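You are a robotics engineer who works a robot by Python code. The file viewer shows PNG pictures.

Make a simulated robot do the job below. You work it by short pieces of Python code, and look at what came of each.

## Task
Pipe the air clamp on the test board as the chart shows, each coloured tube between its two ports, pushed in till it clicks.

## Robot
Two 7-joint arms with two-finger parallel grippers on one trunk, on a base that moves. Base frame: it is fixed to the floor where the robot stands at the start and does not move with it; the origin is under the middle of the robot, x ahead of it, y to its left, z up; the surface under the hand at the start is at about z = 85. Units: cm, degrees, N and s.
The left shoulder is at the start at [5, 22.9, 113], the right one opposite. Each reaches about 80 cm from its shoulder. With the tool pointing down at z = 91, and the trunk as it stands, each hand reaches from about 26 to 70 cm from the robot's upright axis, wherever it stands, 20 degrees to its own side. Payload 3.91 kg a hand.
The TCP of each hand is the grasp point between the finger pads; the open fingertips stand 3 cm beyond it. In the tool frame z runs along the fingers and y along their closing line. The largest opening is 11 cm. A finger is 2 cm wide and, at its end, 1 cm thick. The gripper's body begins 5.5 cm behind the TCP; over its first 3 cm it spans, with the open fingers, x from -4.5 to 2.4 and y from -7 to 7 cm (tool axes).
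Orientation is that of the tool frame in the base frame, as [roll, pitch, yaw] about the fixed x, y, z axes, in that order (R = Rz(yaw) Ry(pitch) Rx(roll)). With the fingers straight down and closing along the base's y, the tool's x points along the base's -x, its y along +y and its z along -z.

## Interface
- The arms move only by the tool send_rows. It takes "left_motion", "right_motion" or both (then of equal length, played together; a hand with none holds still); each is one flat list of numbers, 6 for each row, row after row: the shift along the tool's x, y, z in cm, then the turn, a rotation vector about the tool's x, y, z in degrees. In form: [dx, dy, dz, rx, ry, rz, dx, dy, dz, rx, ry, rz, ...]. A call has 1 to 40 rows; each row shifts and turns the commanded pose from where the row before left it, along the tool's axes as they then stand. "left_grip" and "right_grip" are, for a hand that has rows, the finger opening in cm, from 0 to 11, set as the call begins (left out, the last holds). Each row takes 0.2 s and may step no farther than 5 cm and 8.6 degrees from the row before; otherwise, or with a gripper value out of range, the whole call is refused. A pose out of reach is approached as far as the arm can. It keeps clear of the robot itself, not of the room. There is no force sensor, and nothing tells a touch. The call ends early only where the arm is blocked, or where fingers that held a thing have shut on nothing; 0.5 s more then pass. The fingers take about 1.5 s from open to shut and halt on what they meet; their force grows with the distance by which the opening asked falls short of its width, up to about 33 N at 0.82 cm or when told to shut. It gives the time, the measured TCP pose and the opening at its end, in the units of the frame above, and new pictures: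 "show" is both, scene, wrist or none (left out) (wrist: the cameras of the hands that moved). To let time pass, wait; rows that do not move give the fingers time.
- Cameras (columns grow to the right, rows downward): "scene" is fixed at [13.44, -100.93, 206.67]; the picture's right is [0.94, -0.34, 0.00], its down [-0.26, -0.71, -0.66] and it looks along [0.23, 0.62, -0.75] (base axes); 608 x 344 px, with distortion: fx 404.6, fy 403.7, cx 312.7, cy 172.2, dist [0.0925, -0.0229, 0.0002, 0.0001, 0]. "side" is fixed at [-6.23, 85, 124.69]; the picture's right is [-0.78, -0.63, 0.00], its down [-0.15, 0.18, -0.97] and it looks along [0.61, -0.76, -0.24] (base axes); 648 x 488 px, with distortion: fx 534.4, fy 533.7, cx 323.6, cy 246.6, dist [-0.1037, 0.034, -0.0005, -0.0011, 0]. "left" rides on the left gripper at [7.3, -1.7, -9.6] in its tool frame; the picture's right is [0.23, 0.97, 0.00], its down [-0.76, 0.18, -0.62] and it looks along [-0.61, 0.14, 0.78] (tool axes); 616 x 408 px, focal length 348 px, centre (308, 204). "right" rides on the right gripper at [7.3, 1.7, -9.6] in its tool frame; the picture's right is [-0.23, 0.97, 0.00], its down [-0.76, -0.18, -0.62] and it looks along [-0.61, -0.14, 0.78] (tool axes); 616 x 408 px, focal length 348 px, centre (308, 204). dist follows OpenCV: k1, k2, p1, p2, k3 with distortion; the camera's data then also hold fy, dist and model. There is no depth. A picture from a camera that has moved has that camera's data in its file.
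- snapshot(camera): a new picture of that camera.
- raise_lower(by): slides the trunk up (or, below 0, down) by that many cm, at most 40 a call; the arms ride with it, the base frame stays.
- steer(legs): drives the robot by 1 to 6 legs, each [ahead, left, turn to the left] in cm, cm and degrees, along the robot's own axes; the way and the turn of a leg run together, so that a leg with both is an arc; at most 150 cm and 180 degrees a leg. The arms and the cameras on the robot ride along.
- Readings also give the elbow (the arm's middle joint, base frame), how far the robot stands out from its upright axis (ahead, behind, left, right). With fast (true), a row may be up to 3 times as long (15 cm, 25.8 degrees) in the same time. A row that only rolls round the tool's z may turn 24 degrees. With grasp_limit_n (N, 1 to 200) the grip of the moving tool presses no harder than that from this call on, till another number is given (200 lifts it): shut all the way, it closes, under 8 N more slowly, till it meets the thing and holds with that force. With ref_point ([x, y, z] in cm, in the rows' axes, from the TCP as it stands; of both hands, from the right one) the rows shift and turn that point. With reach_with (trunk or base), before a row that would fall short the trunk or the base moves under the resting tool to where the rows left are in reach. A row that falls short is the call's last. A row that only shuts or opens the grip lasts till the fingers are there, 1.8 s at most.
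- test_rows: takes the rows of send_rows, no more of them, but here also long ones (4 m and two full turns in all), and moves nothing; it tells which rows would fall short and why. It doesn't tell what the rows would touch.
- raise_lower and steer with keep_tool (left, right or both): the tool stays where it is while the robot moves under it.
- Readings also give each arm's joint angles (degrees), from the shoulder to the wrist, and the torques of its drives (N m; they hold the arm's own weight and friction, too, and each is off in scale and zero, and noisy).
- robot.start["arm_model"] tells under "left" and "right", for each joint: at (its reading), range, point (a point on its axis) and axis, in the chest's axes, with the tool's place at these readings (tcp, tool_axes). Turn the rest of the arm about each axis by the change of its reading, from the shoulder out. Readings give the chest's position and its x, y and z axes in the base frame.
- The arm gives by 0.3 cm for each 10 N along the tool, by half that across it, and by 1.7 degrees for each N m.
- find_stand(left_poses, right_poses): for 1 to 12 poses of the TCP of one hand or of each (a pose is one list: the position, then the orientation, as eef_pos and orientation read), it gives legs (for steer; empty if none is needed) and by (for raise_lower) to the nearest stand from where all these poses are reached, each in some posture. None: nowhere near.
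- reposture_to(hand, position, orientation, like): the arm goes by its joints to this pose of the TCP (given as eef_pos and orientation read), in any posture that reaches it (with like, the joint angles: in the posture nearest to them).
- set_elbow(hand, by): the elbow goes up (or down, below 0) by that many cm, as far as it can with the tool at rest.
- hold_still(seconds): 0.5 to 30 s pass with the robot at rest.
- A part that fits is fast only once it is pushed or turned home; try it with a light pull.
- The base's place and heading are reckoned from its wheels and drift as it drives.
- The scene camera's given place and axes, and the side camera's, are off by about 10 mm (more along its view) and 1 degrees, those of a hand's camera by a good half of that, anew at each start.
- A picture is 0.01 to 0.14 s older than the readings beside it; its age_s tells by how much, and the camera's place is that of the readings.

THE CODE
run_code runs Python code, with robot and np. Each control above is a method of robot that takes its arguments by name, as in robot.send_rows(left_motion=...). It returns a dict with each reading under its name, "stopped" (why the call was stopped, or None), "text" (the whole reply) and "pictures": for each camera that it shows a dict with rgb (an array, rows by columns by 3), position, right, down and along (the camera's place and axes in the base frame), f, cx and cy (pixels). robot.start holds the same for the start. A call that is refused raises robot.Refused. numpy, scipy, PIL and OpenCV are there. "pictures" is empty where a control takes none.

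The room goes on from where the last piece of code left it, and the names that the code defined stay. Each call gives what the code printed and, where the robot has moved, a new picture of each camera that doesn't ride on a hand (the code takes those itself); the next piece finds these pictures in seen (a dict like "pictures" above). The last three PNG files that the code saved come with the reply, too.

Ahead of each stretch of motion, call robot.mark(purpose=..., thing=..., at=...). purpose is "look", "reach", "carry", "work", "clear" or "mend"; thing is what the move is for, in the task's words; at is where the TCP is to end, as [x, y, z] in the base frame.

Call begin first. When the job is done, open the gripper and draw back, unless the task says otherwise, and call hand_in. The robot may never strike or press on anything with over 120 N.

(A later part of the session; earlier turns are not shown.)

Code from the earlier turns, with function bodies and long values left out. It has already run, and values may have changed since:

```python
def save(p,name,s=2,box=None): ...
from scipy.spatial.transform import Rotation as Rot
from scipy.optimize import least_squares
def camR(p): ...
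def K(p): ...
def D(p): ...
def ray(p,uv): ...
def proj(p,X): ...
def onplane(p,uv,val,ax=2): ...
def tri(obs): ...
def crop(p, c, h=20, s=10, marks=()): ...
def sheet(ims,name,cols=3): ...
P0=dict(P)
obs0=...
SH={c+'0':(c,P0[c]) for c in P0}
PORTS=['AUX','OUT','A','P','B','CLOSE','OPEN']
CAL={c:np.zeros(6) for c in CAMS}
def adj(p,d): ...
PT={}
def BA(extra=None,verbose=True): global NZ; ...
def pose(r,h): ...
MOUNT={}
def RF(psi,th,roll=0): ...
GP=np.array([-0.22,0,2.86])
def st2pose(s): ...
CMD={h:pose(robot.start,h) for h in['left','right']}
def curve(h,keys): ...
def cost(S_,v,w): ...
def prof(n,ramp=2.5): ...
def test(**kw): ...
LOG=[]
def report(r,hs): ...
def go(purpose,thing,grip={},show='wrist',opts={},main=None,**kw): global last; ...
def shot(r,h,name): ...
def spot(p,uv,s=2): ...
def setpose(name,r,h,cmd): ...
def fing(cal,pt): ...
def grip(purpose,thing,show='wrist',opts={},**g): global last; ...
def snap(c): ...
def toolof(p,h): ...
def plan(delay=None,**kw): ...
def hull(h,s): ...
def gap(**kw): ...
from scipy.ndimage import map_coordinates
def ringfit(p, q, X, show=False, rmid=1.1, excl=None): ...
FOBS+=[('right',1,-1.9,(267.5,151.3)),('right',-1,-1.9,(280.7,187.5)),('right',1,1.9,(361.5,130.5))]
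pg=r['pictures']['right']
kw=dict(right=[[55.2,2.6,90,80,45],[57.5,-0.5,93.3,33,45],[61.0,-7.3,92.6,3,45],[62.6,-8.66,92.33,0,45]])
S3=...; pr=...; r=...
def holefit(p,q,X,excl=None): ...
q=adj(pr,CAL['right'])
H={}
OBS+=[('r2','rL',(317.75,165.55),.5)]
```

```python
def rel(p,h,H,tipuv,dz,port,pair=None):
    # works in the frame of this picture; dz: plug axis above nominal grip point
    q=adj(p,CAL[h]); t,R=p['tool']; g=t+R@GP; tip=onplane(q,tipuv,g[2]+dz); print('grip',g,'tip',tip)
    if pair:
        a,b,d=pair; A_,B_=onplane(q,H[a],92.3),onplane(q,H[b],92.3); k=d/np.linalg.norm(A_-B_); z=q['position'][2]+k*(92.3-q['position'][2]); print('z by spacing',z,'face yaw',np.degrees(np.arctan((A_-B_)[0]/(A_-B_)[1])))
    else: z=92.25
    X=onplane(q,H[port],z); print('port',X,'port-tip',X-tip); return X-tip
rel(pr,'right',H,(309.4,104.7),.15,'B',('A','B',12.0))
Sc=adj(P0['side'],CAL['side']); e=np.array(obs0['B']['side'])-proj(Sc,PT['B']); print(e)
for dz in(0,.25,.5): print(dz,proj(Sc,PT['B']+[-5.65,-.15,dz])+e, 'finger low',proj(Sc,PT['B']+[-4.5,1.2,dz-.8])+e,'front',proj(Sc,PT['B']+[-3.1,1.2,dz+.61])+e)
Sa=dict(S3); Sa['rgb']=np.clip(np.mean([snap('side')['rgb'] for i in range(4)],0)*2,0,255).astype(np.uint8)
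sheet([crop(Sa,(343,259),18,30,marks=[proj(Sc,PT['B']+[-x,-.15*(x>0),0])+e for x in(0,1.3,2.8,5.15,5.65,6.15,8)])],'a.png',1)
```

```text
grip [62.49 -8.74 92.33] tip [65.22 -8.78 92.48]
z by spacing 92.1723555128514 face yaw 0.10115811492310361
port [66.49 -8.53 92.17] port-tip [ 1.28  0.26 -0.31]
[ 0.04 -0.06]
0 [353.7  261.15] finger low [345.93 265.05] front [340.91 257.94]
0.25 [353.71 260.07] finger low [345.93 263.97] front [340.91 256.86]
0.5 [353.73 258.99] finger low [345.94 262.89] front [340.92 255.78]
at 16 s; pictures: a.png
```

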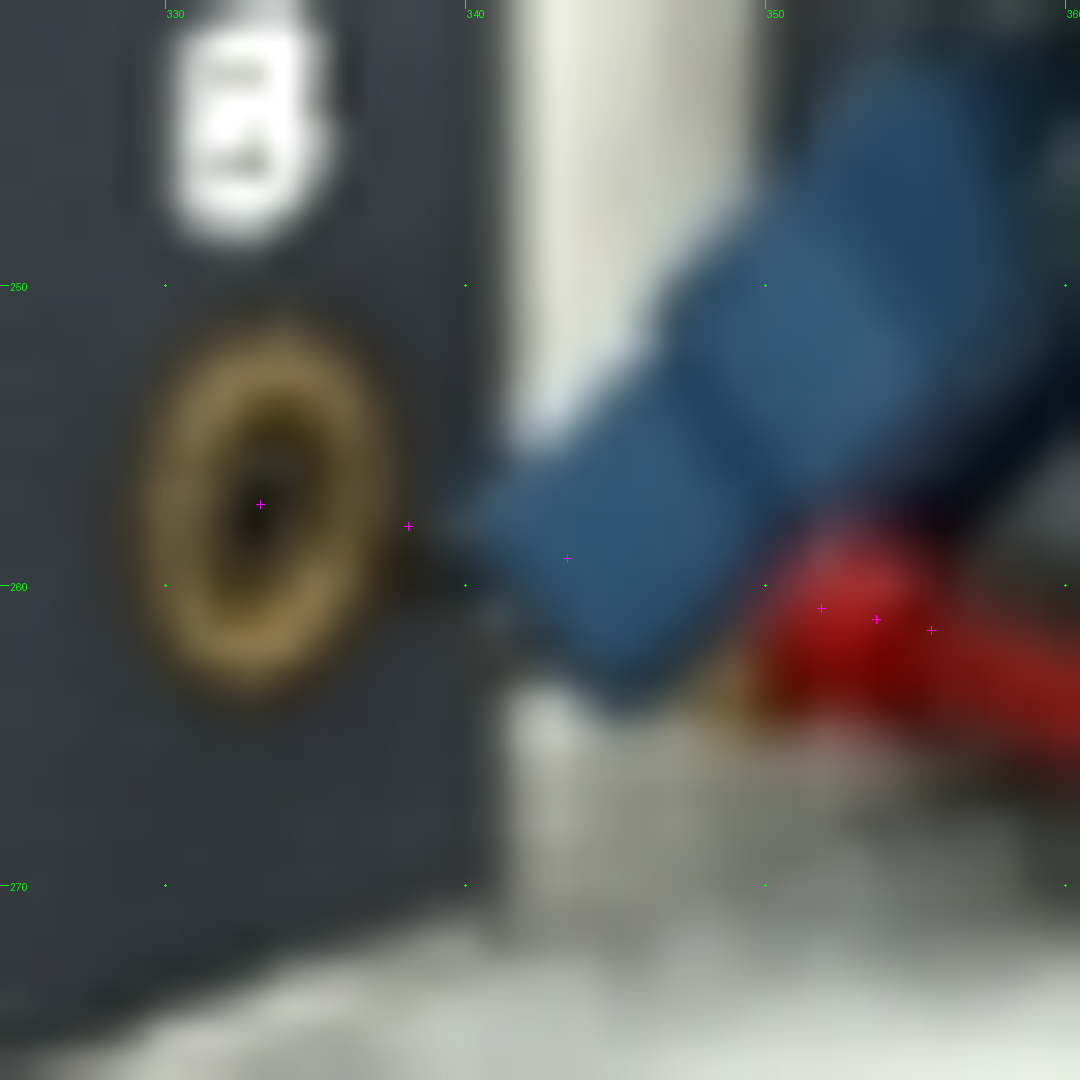

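```python
FOBS[:]=[(h,x,y+np.sign(y)*.09,uv) for h,x,y,uv in FOBS]
FOBS+=[('right',1,-.86,(293.3,145.5)),('left',1,.865,(335.5,141.3))]
BA(fing,verbose=False); print(CAL,{n:PT[n] for n in PORTS+['rL','bR']},NZ['r3'],fing(CAL,PT))
rel(pr,'right',H,(309.4,104.7),0,'B',('A','B',12.0))
r=go('work','red tube into valve port B',right=[[63.3,-8.45,92.37,0,45],[64.15,-8.42,92.38,0,45]],v=.6)
pr=setpose('r4',r,'right',CMD['right'])
def sideavg(g=2):
    s=snap('side'); s['rgb']=np.clip(np.mean([snap('side')['rgb'] for i in range(3)],0)*g,0,255).astype(np.uint8); return s
def bright(p,g=.6):
    s=dict(p); s['rgb']=(255*(p['rgb']/255.)**g).astype(np.uint8); return s
sheet([crop(bright(pr),(315,130),60,7),crop(sideavg(),(340,259),21,20)],'a.png',2)
```

```text
{'scene': array([ 0.08, -0.04,  1.37, -0.76,  0.51,  0.  ]), 'side': array([-0.38,  0.79,  0.36, -0.01,  0.26,  0.45]), 'left': array([-0.11, -0.02, -0.14, -0.12,  0.23, -0.52]), 'right': array([-0.39, -0.24, -0.41, -0.38, -0.32,  0.39])} {'AUX': array([66.61, 27.58, 92.47]), 'OUT': array([66.61, 21.18, 92.47]), 'A': array([66.55,  3.36, 92.47]), 'P': array([66.52, -2.64, 92.49]), 'B': array([66.51, -8.61, 92.48]), 'CLOSE': array([ 66.5 , -26.37,  92.49]), 'OPEN': array([ 66.49, -34.78,  92.47]), 'rL': array([54.88,  2.9 , 85.95]), 'bR': array([ 49.92, -13.96,  85.91])} [ 0.03 -0.09 -0.01  0.06  0.02  0.03] [-0.42 -0.08  0.15 -0.25 -0.61  0.71 -0.26 -0.39  0.69  0.76 -0.01  0.07  0.07  0.79  0.22  0.07 -0.07 -0.11 -0.18  0.68 -0.33 -0.42 -0.01  0.71
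 -0.07 -0.01 -0.15 -0.24 -0.03 -0.71 -0.19 -0.65  0.7  -0.3  -0.24  0.06  0.26 -0.1 ]
grip [62.49 -8.74 92.33] tip [65.32 -8.76 92.33]
z by spacing 92.41934361120616 face yaw 0.13670071440086656
port [66.43 -8.54 92.42] port-tip [1.11 0.22 0.09]
right grip pt [63.87 -8.5  92.47] err [-0.28 -0.07  0.09] rot [ 0.  -0.  -0.2] w 1.54 
  q [95.4, 24.1, -106.4, 89.4, -130.8, 61.9, 81.6] tq [15.21, 0.18, 6.91, -2.41, -1.01, -0.23, -0.06] elbow [33.86, -33.97, 115.51]
t 17.4 stopped None chest [-0.03, -0.05, 112.92]
pic-cmd [-0.38 -0.01 -0.1 ] [ 0.06  0.08 -0.12] read-cmd [-0.28 -0.07  0.09] [ 0.  -0.  -0.2]
at 17 s; pictures: scene, side, a.png
```

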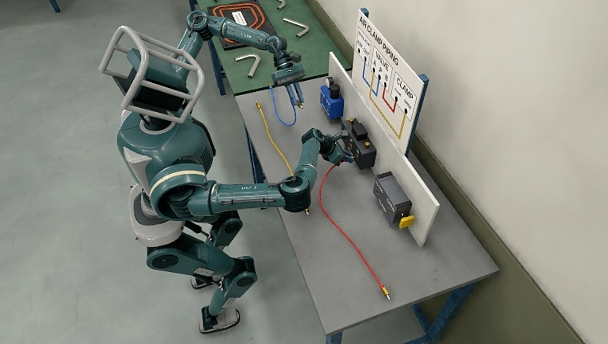

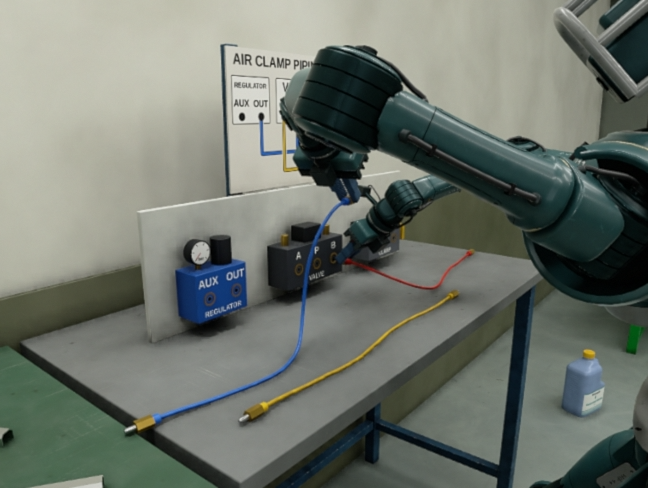

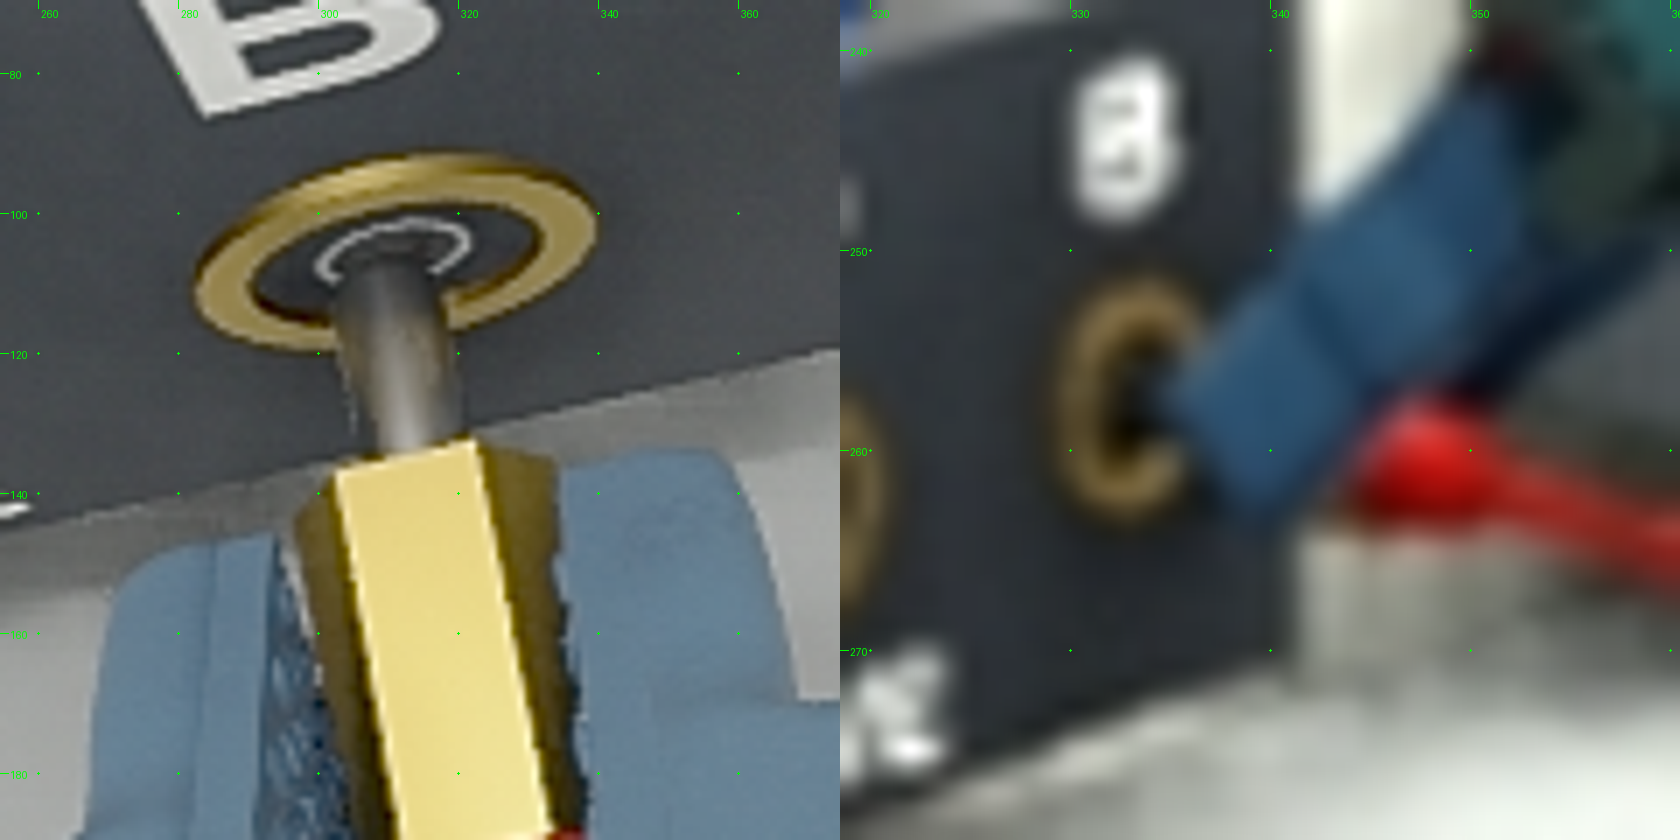

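```python
def portpos(p,h,others,port,z=None):
    q=adj(p,CAL[h]); Hh={n:holefit(p,q,PT[n]-[0,0,.1]) for n in others}
    if len(others)==2 and z is None:
        a,b=others; A_,B_=onplane(q,Hh[a],92.4),onplane(q,Hh[b],92.4); k=SP[a,b]/np.linalg.norm(A_-B_); z=q['position'][2]+k*(92.4-q['position'][2])
    n=others[-1]; X=onplane(q,Hh[n],z)+PT[port]-PT[n]; t,R=p['tool']; g=t+R@GP
    print('port',X,'grip',g,'port-grip',X-g,'px',proj(q,X)); return X
SP={('A','P'):6.0}
portpos(SH['r3'][1],'right',['A','P'],'B');portpos(pr,'right',['A','P'],'B')
pn=snap('right'); pn['tool']=pr['tool']
sheet([crop(bright(pn,.5),(311,112),25,20),crop(bright(SH['r3'][1],.5),(311,112),25,20)],'a.png',2)
```

```text
ring (array([66.45,  3.58, 92.31]), np.float64(1.099), 60, np.float64(0.021)) hole [66.55  3.62 92.24] 0.444 60 0.006
   ring (array([66.42, -2.49, 92.34]), np.float64(1.099), 60, np.float64(0.018)) hole [66.52 -2.47 92.27] 0.45 60 0.007
port [66.43 -8.53 92.42] grip [62.49 -8.74 92.33] port-grip [3.94 0.21 0.09] px [299.84  81.45]
   ring (array([66.45,  3.37, 92.58]), np.float64(1.082), 60, np.float64(0.024)) hole [66.55  3.4  92.51] 0.438 60 0.013
   ring (array([66.42, -2.63, 92.61]), np.float64(1.079), 60, np.float64(0.014)) hole [66.52 -2.6  92.54] 0.441 60 0.007
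port [66.54 -8.54 92.46] grip [63.82 -8.46 92.38] port-grip [ 2.72 -0.07  0.09] px [310.33 106.18]
at 17 s; pictures: a.png
```

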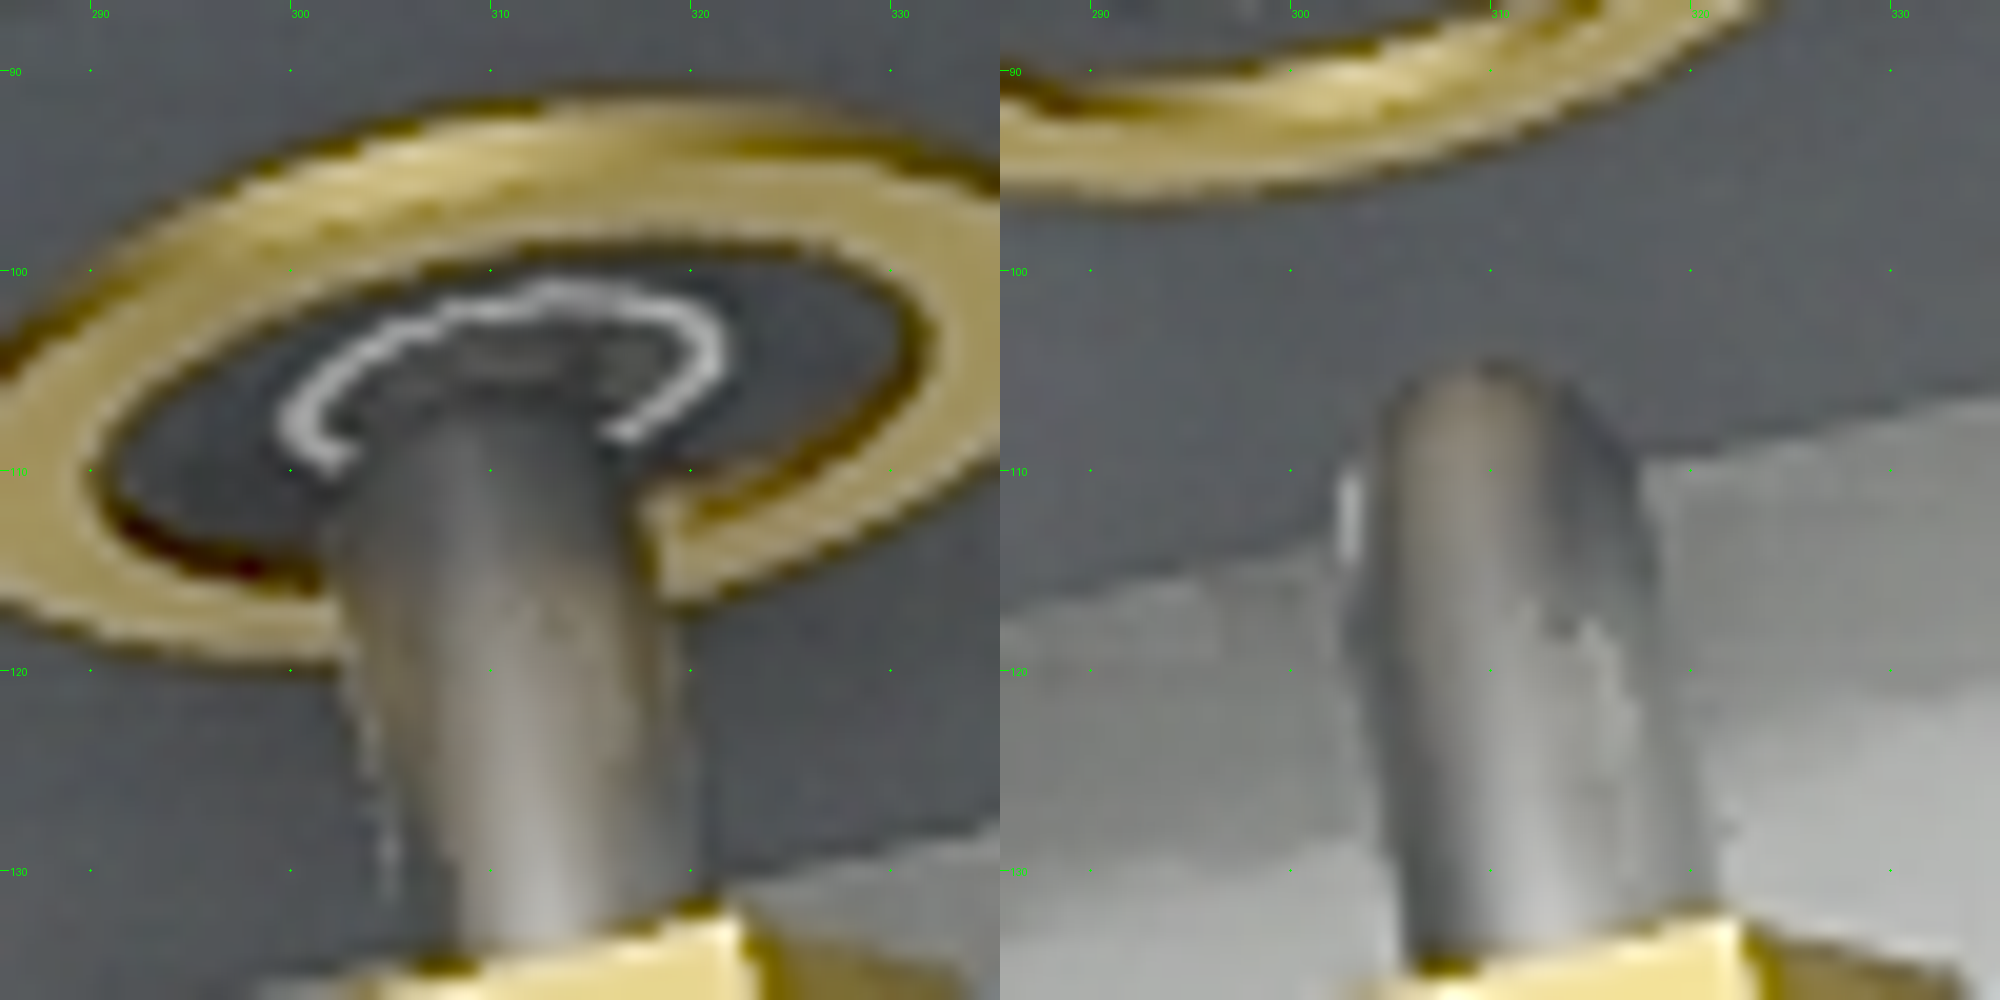

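```python
r=go('work','red tube into valve port B',right=[[64.15,-8.46,92.63,0,45],[64.6,-8.46,92.64,0,45]],v=.5)
pr=setpose('r5',r,'right',CMD['right']); portpos(pr,'right',['A','P'],'B')
sheet([crop(bright(pr),(315,130),60,7),crop(bright(pr,.5),(313,118),21,20)],'a.png',2)
```

```text
right grip pt [63.92 -8.48 92.41] err [-0.65 -0.02 -0.21] rot [ 0.   0.7 -0.1] w 1.54 
  q [95.5, 23.9, -106.1, 88.6, -129.6, 61.8, 80.5] tq [17.76, 1.09, 7.59, -4.77, -2.34, -0.49, -0.02] elbow [33.76, -33.84, 114.96]
t 18.2 stopped None chest [-0.14, 0.01, 112.86]
pic-cmd [-0.79  0.02 -0.25] [-0.06  0.84 -0.05] read-cmd [-0.65 -0.02 -0.21] [ 0.   0.7 -0.1]
   ring (array([66.45,  3.33, 92.57]), np.float64(1.078), 60, np.float64(0.016)) hole [66.55  3.37 92.5 ] 0.437 60 0.013
   ring (array([66.42, -2.65, 92.62]), np.float64(1.075), 60, np.float64(0.018)) hole [66.52 -2.62 92.54] 0.442 60 0.008
port [66.55 -8.55 92.43] grip [63.85 -8.47 92.39] port-grip [ 2.7  -0.08  0.05] px [310.75 106.61]
at 18 s; pictures: scene, side, a.png
```

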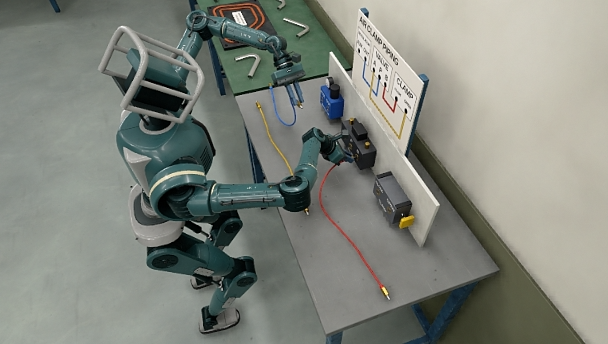

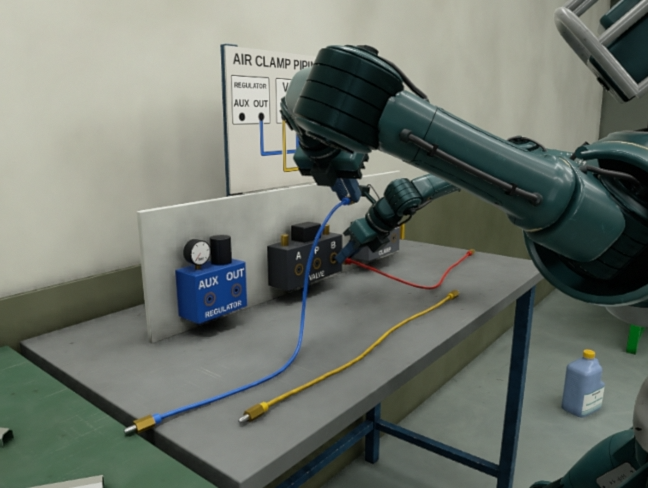

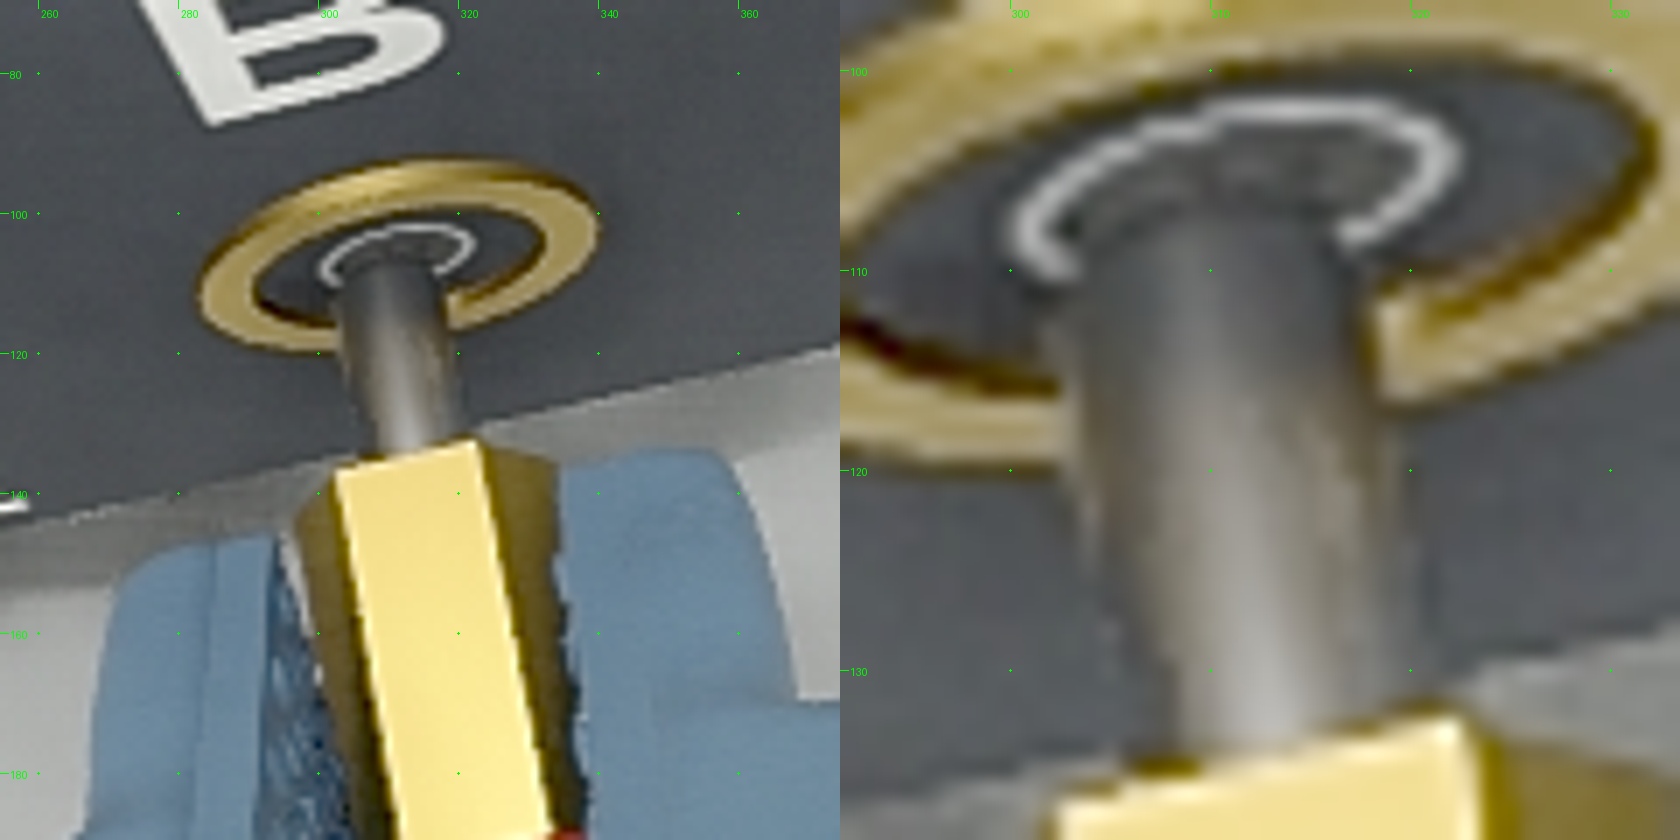

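```python
r=go('mend','red tube into valve port B',right=[[63.6,-8.47,92.63,0,45]],v=.8)
pr=setpose('r6',r,'right',CMD['right']); portpos(pr,'right',['A','P'],'B')
sheet([crop(sideavg(),(340,259),21,20),crop(bright(pr,.5),(313,112),21,20)],'a.png',2)
```

```text
right grip pt [63.43 -8.66 92.49] err [-0.17 -0.18 -0.15] rot [-0.  -0.2 -0.2] w 1.54 
  q [96.0, 24.5, -107.0, 90.8, -131.2, 62.2, 82.8] tq [14.6, -0.35, 6.22, -1.35, -0.53, -0.13, 0.0] elbow [33.9, -33.73, 115.39]
t 19.7 stopped None chest [0.05, -0.02, 112.86]
pic-cmd [-0.27 -0.13 -0.38] [ 0.02 -0.09 -0.25] read-cmd [-0.17 -0.18 -0.15] [-0.  -0.2 -0.2]
   ring (array([66.45,  3.46, 92.36]), np.float64(1.091), 60, np.float64(0.023)) hole [66.55  3.49 92.28] 0.44 60 0.007
   ring (array([66.42, -2.59, 92.4 ]), np.float64(1.09), 60, np.float64(0.022)) hole [66.52 -2.57 92.33] 0.442 60 0.009
port [66.49 -8.57 92.37] grip [63.38 -8.63 92.37] port-grip [3.1  0.06 0.  ] px [306.17  99.42]
at 20 s; pictures: scene, side, a.png
```

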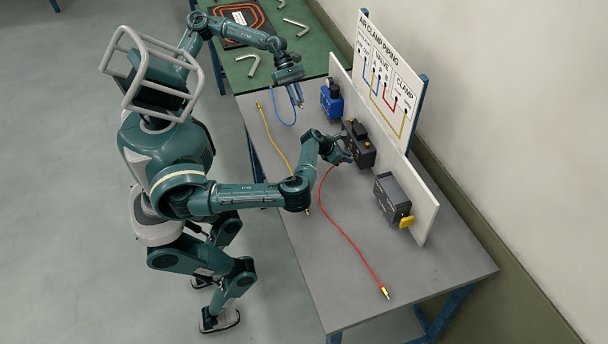

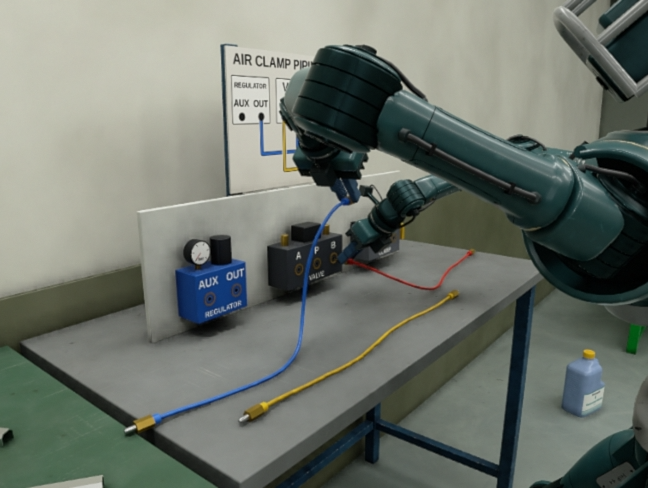

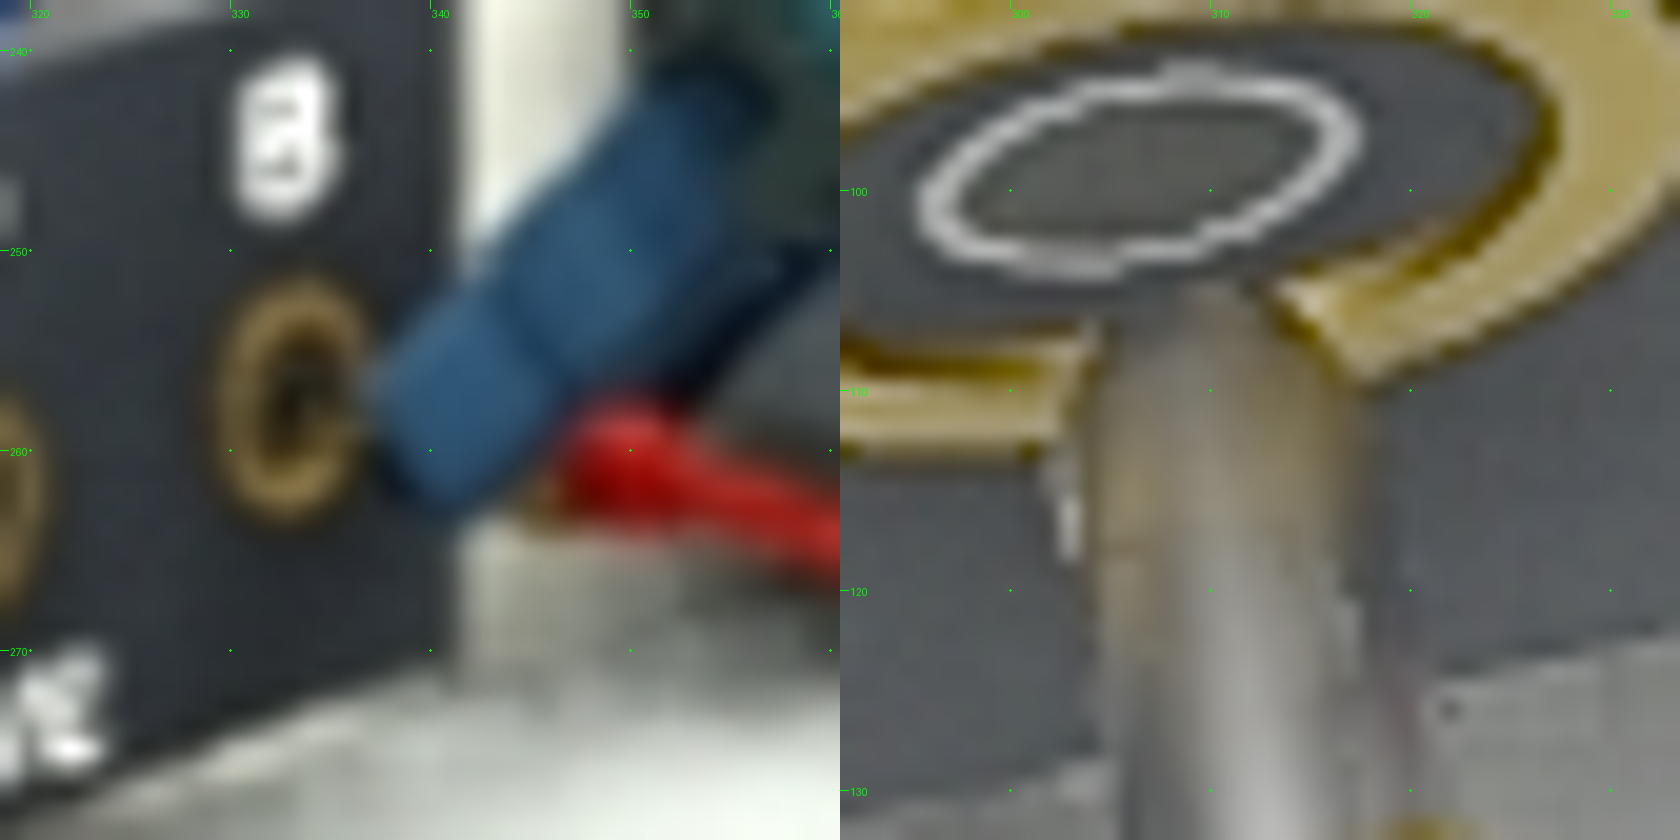

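```python
r=go('work','red tube into valve port B',right=[[63.95,-8.42,92.78,0,45]],n=2)
pr=setpose('r7',r,'right',CMD['right']); portpos(pr,'right',['A','P'],'B')
sheet([crop(sideavg(),(340,259),21,20),crop(bright(pr,.5),(313,112),21,20)],'a.png',2)
```

```text
right grip pt [63.92 -8.66 92.6 ] err [-0.03 -0.24 -0.19] rot [ 0.07 -0.2  -0.13] w 1.54 
  q [95.9, 24.1, -106.8, 89.6, -130.6, 61.8, 81.9] tq [14.66, -0.55, 6.57, -0.97, -0.65, -0.18, -0.01] elbow [34.07, -33.95, 115.42]
t 20.5 stopped None chest [0.06, -0.02, 112.86]
pic-cmd [-0.08 -0.13 -0.38] [ 0.05 -0.1  -0.17] read-cmd [-0.03 -0.24 -0.19] [ 0.07 -0.2  -0.13]
   ring (array([66.45,  3.25, 92.5 ]), np.float64(1.082), 60, np.float64(0.019)) hole [66.55  3.3  92.42] 0.438 60 0.01
   ring (array([66.42, -2.73, 92.57]), np.float64(1.074), 60, np.float64(0.02)) hole [66.52 -2.71 92.49] 0.435 60 0.007
port [66.56 -8.61 92.35] grip [63.9  -8.61 92.5 ] port-grip [ 2.66 -0.   -0.14] px [309.91 109.68]
at 21 s; pictures: scene, side, a.png
```

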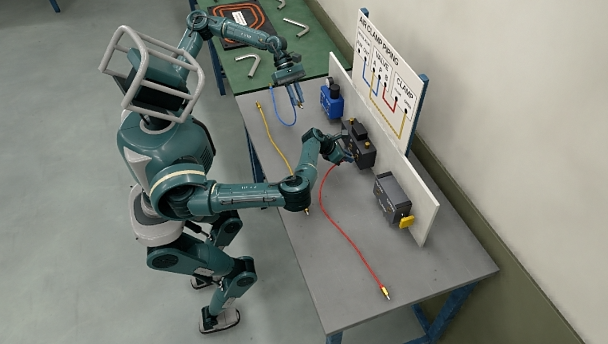

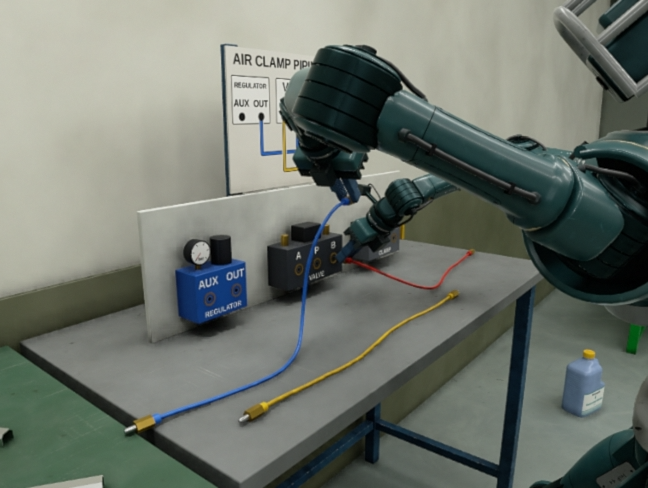

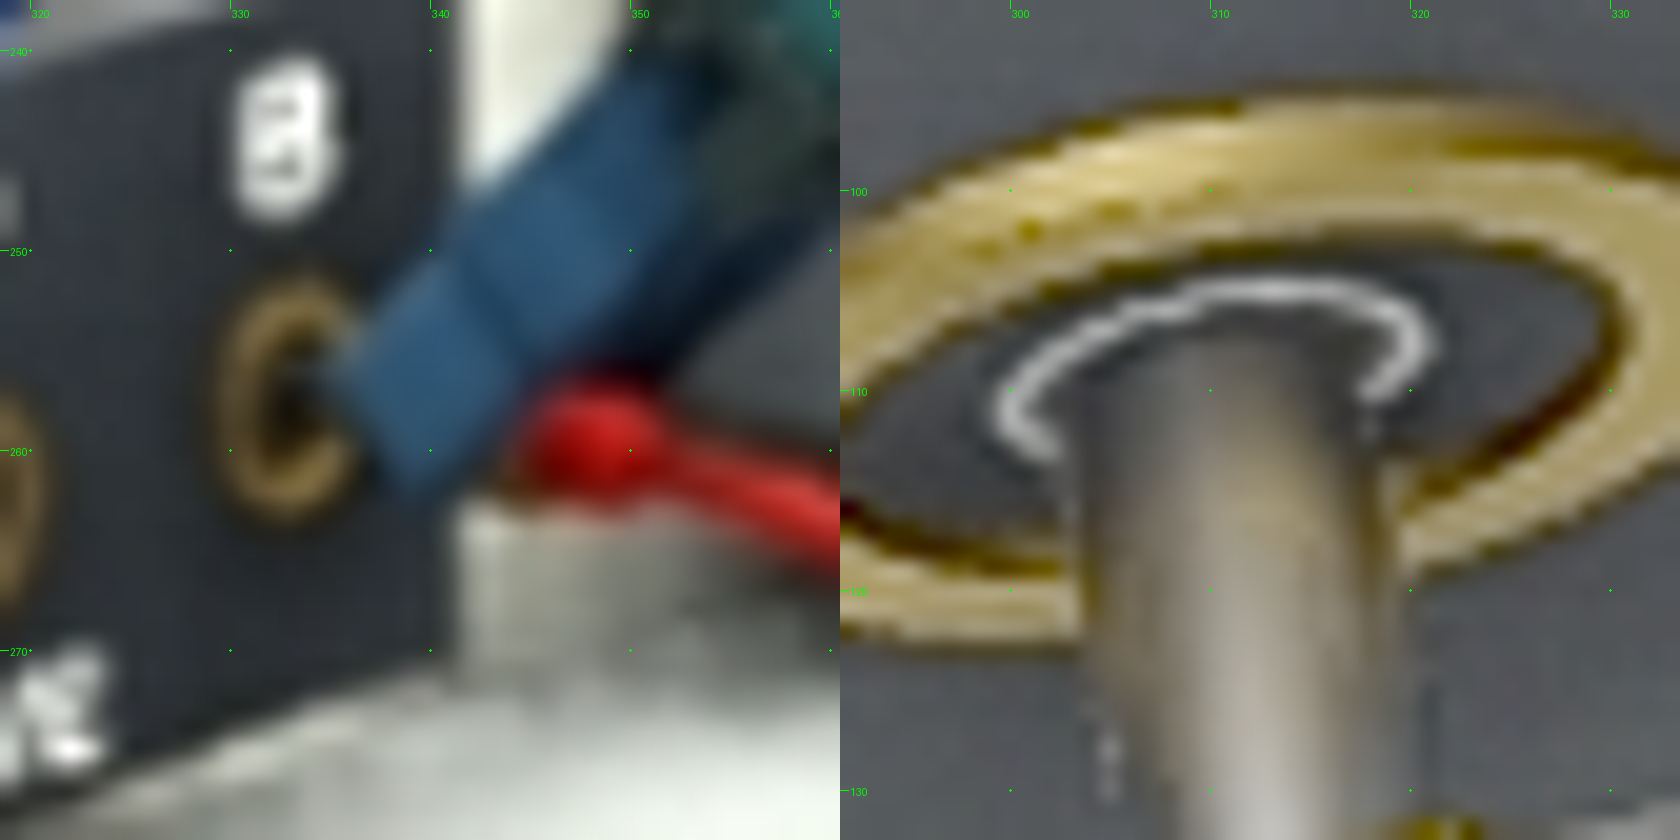

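```python
r=go('work','red tube into valve port B',right=[[65.35,-8.42,92.77,0,45]],v=.5)
pr=setpose('r8',r,'right',CMD['right']); portpos(pr,'right',['A','P'],'B')
sheet([crop(bright(pr),(315,150),60,7),crop(bright(pr,.5),(313,132),21,20)],'a.png',2)
```

```text
right grip pt [64.84 -8.61 92.7 ] err [-0.48 -0.17 -0.05] rot [-0.07  0.6  -0.47] w 1.54 
  q [95.6, 23.0, -106.4, 86.1, -128.8, 60.8, 79.4] tq [17.5, -0.12, 7.97, -3.6, -2.12, -0.84, -0.01] elbow [34.04, -33.32, 115.3]
t 21.8 stopped None chest [-0.24, 0.09, 113.02]
pic-cmd [-0.56 -0.19 -0.29] [ 0.02  0.7  -0.37] read-cmd [-0.48 -0.17 -0.05] [-0.07  0.6  -0.47]
   ring (array([66.45,  3.24, 92.59]), np.float64(1.078), 57, np.float64(0.02)) hole [66.55  3.25 92.53] 0.439 59 0.023
   ring (array([66.42, -2.72, 92.63]), np.float64(1.074), 58, np.float64(0.02)) hole [66.52 -2.71 92.56] 0.435 60 0.013
port [66.56 -8.61 92.4 ] grip [64.8  -8.61 92.58] port-grip [ 1.76  0.   -0.18] px [313.07 129.32]
at 22 s; pictures: scene, side, a.png
```

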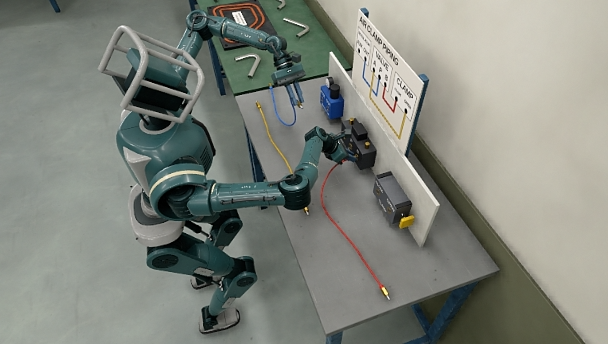

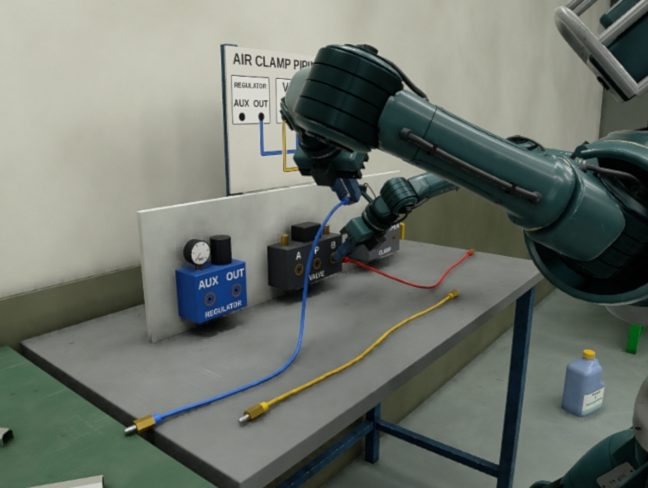

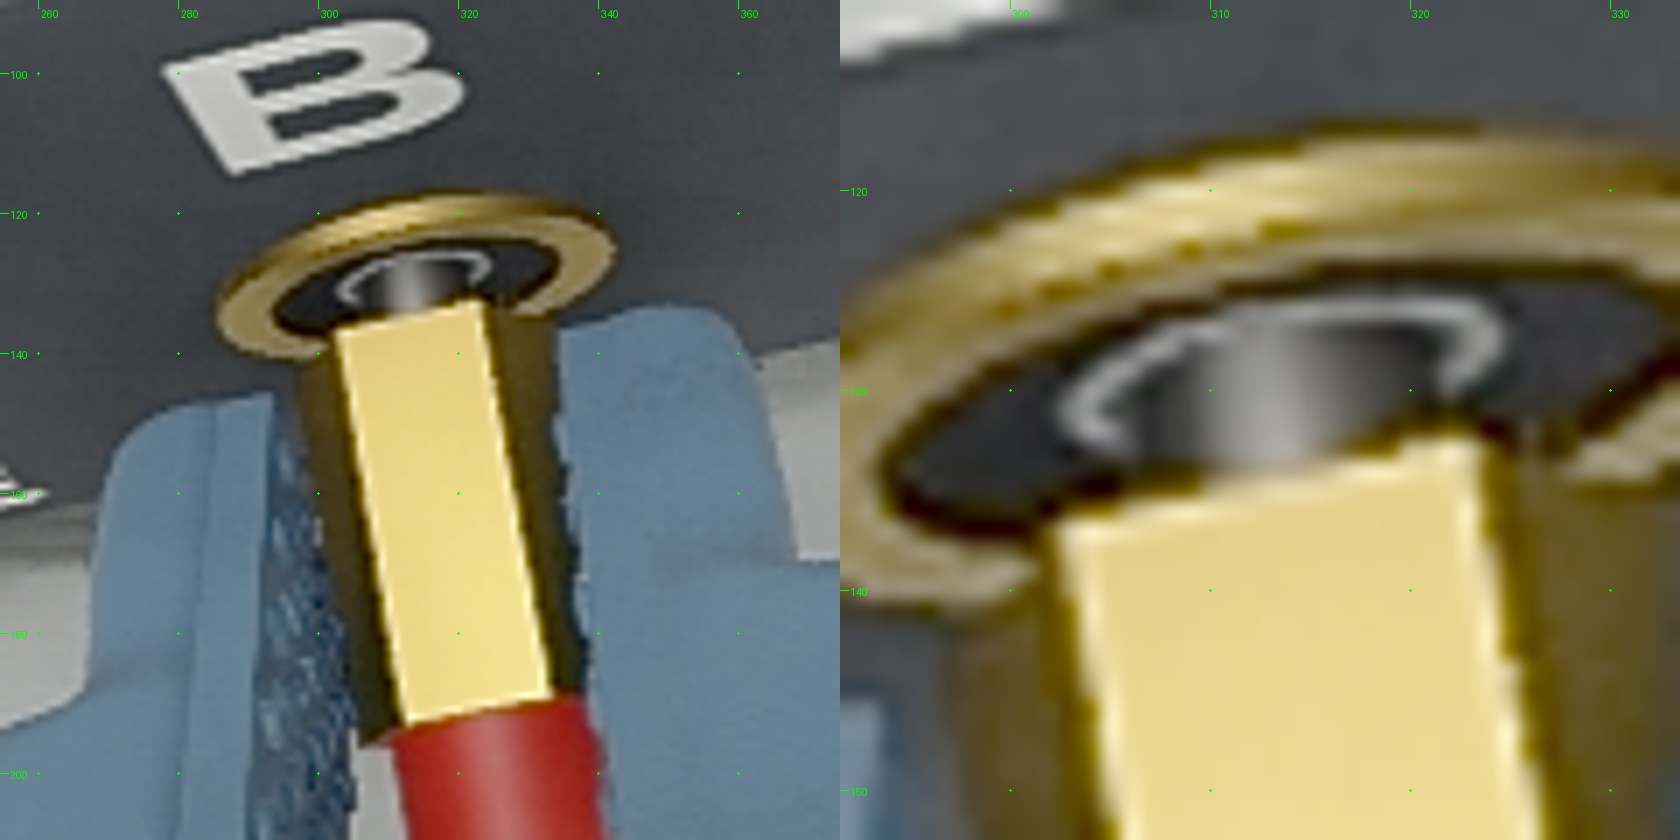

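```python
def jac(r,h):
    m=robot.start['arm_model'][h]; dq=np.radians(np.array(r[h+'_joint angles'])-m['at']); R=np.eye(3);t=np.zeros(3);A=[];Pp=[]
    for a,p,d in zip(np.array(m['axis']),np.array(m['point']),dq):
        A.append(R@a);Pp.append(R@p+t); Q=Rot.from_rotvec(a*d).as_matrix(); t=t+R@(p-Q@p); R=R@Q
    g=R@m['tcp']+t+pose(r,h)[1]@GP
    return np.array([np.cross(a,g-p)/100 for a,p in zip(A,Pp)])
def force(r,r0,h):
    w=1/np.array([.6,.6,.4,.4,.15,.15,.1]); d=np.array(r[h+'_joint torques'])-r0[h+'_joint torques']
    F=np.linalg.lstsq(jac(r,h)*w[:,None],d*w,rcond=None)[0]; print('force',F); return F
rfree=LOG[-2][0]; force(r,rfree,'right'); force(LOG[-4][0],rfree,'right')
r=go('work','red tube into valve port B',right=[[66.05,-8.42,92.74,0,45]],v=.5)
pr=setpose('r9',r,'right',CMD['right']); portpos(pr,'right',['A','P'],'B'); force(r,rfree,'right')
sheet([crop(bright(pr),(315,150),60,7),crop(bright(pr,.5),(313,132),21,20)],'a.png',2)
```

```text
force [10.12  1.53  1.16]
force [11.89 -0.13  0.75]
right grip pt [65.3  -8.5  92.66] err [-0.72 -0.06 -0.06] rot [-0.14  0.8  -0.44] w 1.54 
  q [95.3, 22.4, -106.2, 84.4, -128.0, 60.2, 78.1] tq [18.3, 0.2, 8.85, -4.9, -2.64, -1.31, -0.04] elbow [34.53, -32.96, 115.27]
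t 22.9 stopped None chest [-0.28, 0.08, 113.01]
pic-cmd [-0.71  0.02 -0.17] [-0.1   0.86 -0.29] read-cmd [-0.72 -0.06 -0.06] [-0.14  0.8  -0.44]
   ring (array([66.45,  3.47, 92.52]), np.float64(1.08), 48, np.float64(0.016)) hole [66.55  3.48 92.48] 0.437 60 0.026
   ring (array([66.42, -2.53, 92.56]), np.float64(1.083), 48, np.float64(0.015)) hole [66.52 -2.5  92.48] 0.434 59 0.009
port [66.52 -8.45 92.43] grip [65.3  -8.46 92.6 ] port-grip [ 1.22  0.   -0.17] px [315.28 140.87]
force [15.17  2.68  1.08]
at 23 s; pictures: scene, side, a.png
```

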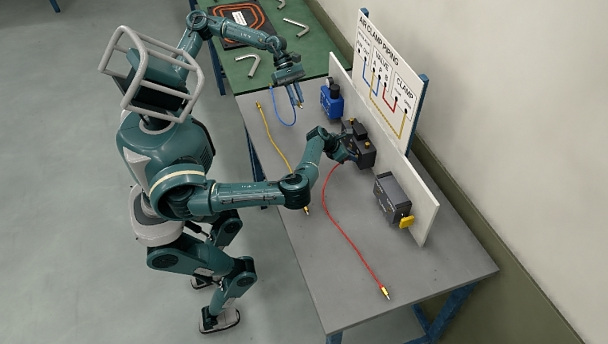

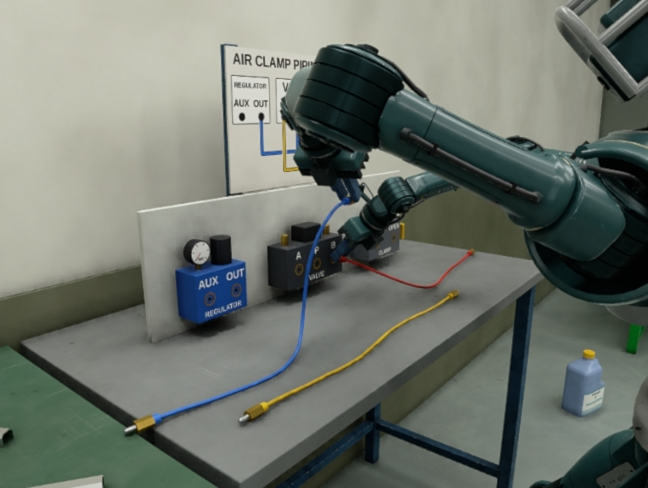

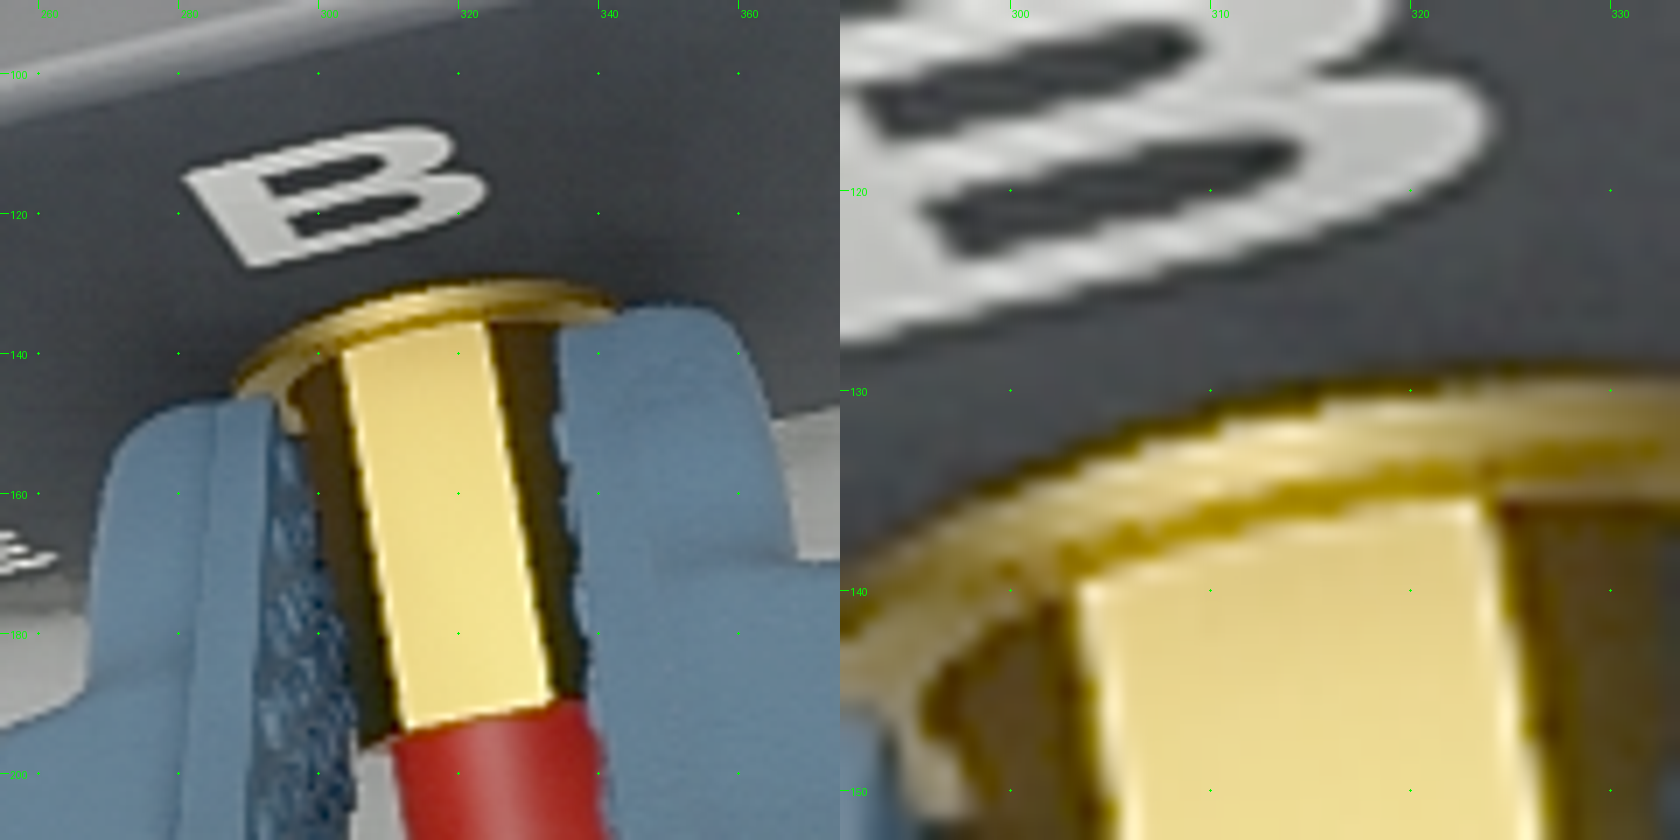

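```python
r=go('work','red tube at valve port B, light pull',right=[[64.9,-8.42,92.74,0,45]],v=.8)
pr=setpose('r10',r,'right',CMD['right']); portpos(pr,'right',['A','P'],'B'); force(r,rfree,'right')
sheet([crop(bright(pr),(315,150),60,7),crop(sideavg(),(340,259),21,20)],'a.png',2)
save(snap('scene'),'b.png',4,(230,60,460,344)); save(snap('side'),'c.png',4,(100,190,500,450))
```

```text
right grip pt [65.35 -8.68 92.5 ] err [ 0.44 -0.26 -0.26] rot [ 0.07 -0.4  -0.23] w 1.54 
  q [95.2, 23.1, -106.2, 86.2, -130.5, 60.5, 80.1] tq [14.37, -0.66, 6.86, 2.25, 0.33, 0.33, 0.03] elbow [34.2, -33.42, 114.99]
t 23.6 stopped None chest [0.09, -0.04, 113.02]
pic-cmd [ 0.47  0.1  -0.3 ] [ 0.15 -0.39 -0.17] read-cmd [ 0.44 -0.26 -0.26] [ 0.07 -0.4  -0.23]
   ring (array([66.45,  3.31, 92.6 ]), np.float64(1.072), 51, np.float64(0.028)) hole [66.55  3.34 92.53] 0.429 56 0.022
   ring (array([66.42, -2.66, 92.66]), np.float64(1.07), 58, np.float64(0.018)) hole [66.52 -2.63 92.58] 0.432 60 0.01
port [66.57 -8.51 92.39] grip [65.37 -8.5  92.47] port-grip [ 1.2  -0.01 -0.08] px [315.44 140.94]
force [-12.34  -1.55   4.03]
at 24 s; pictures: scene, side, a.png, b.png, c.png
```

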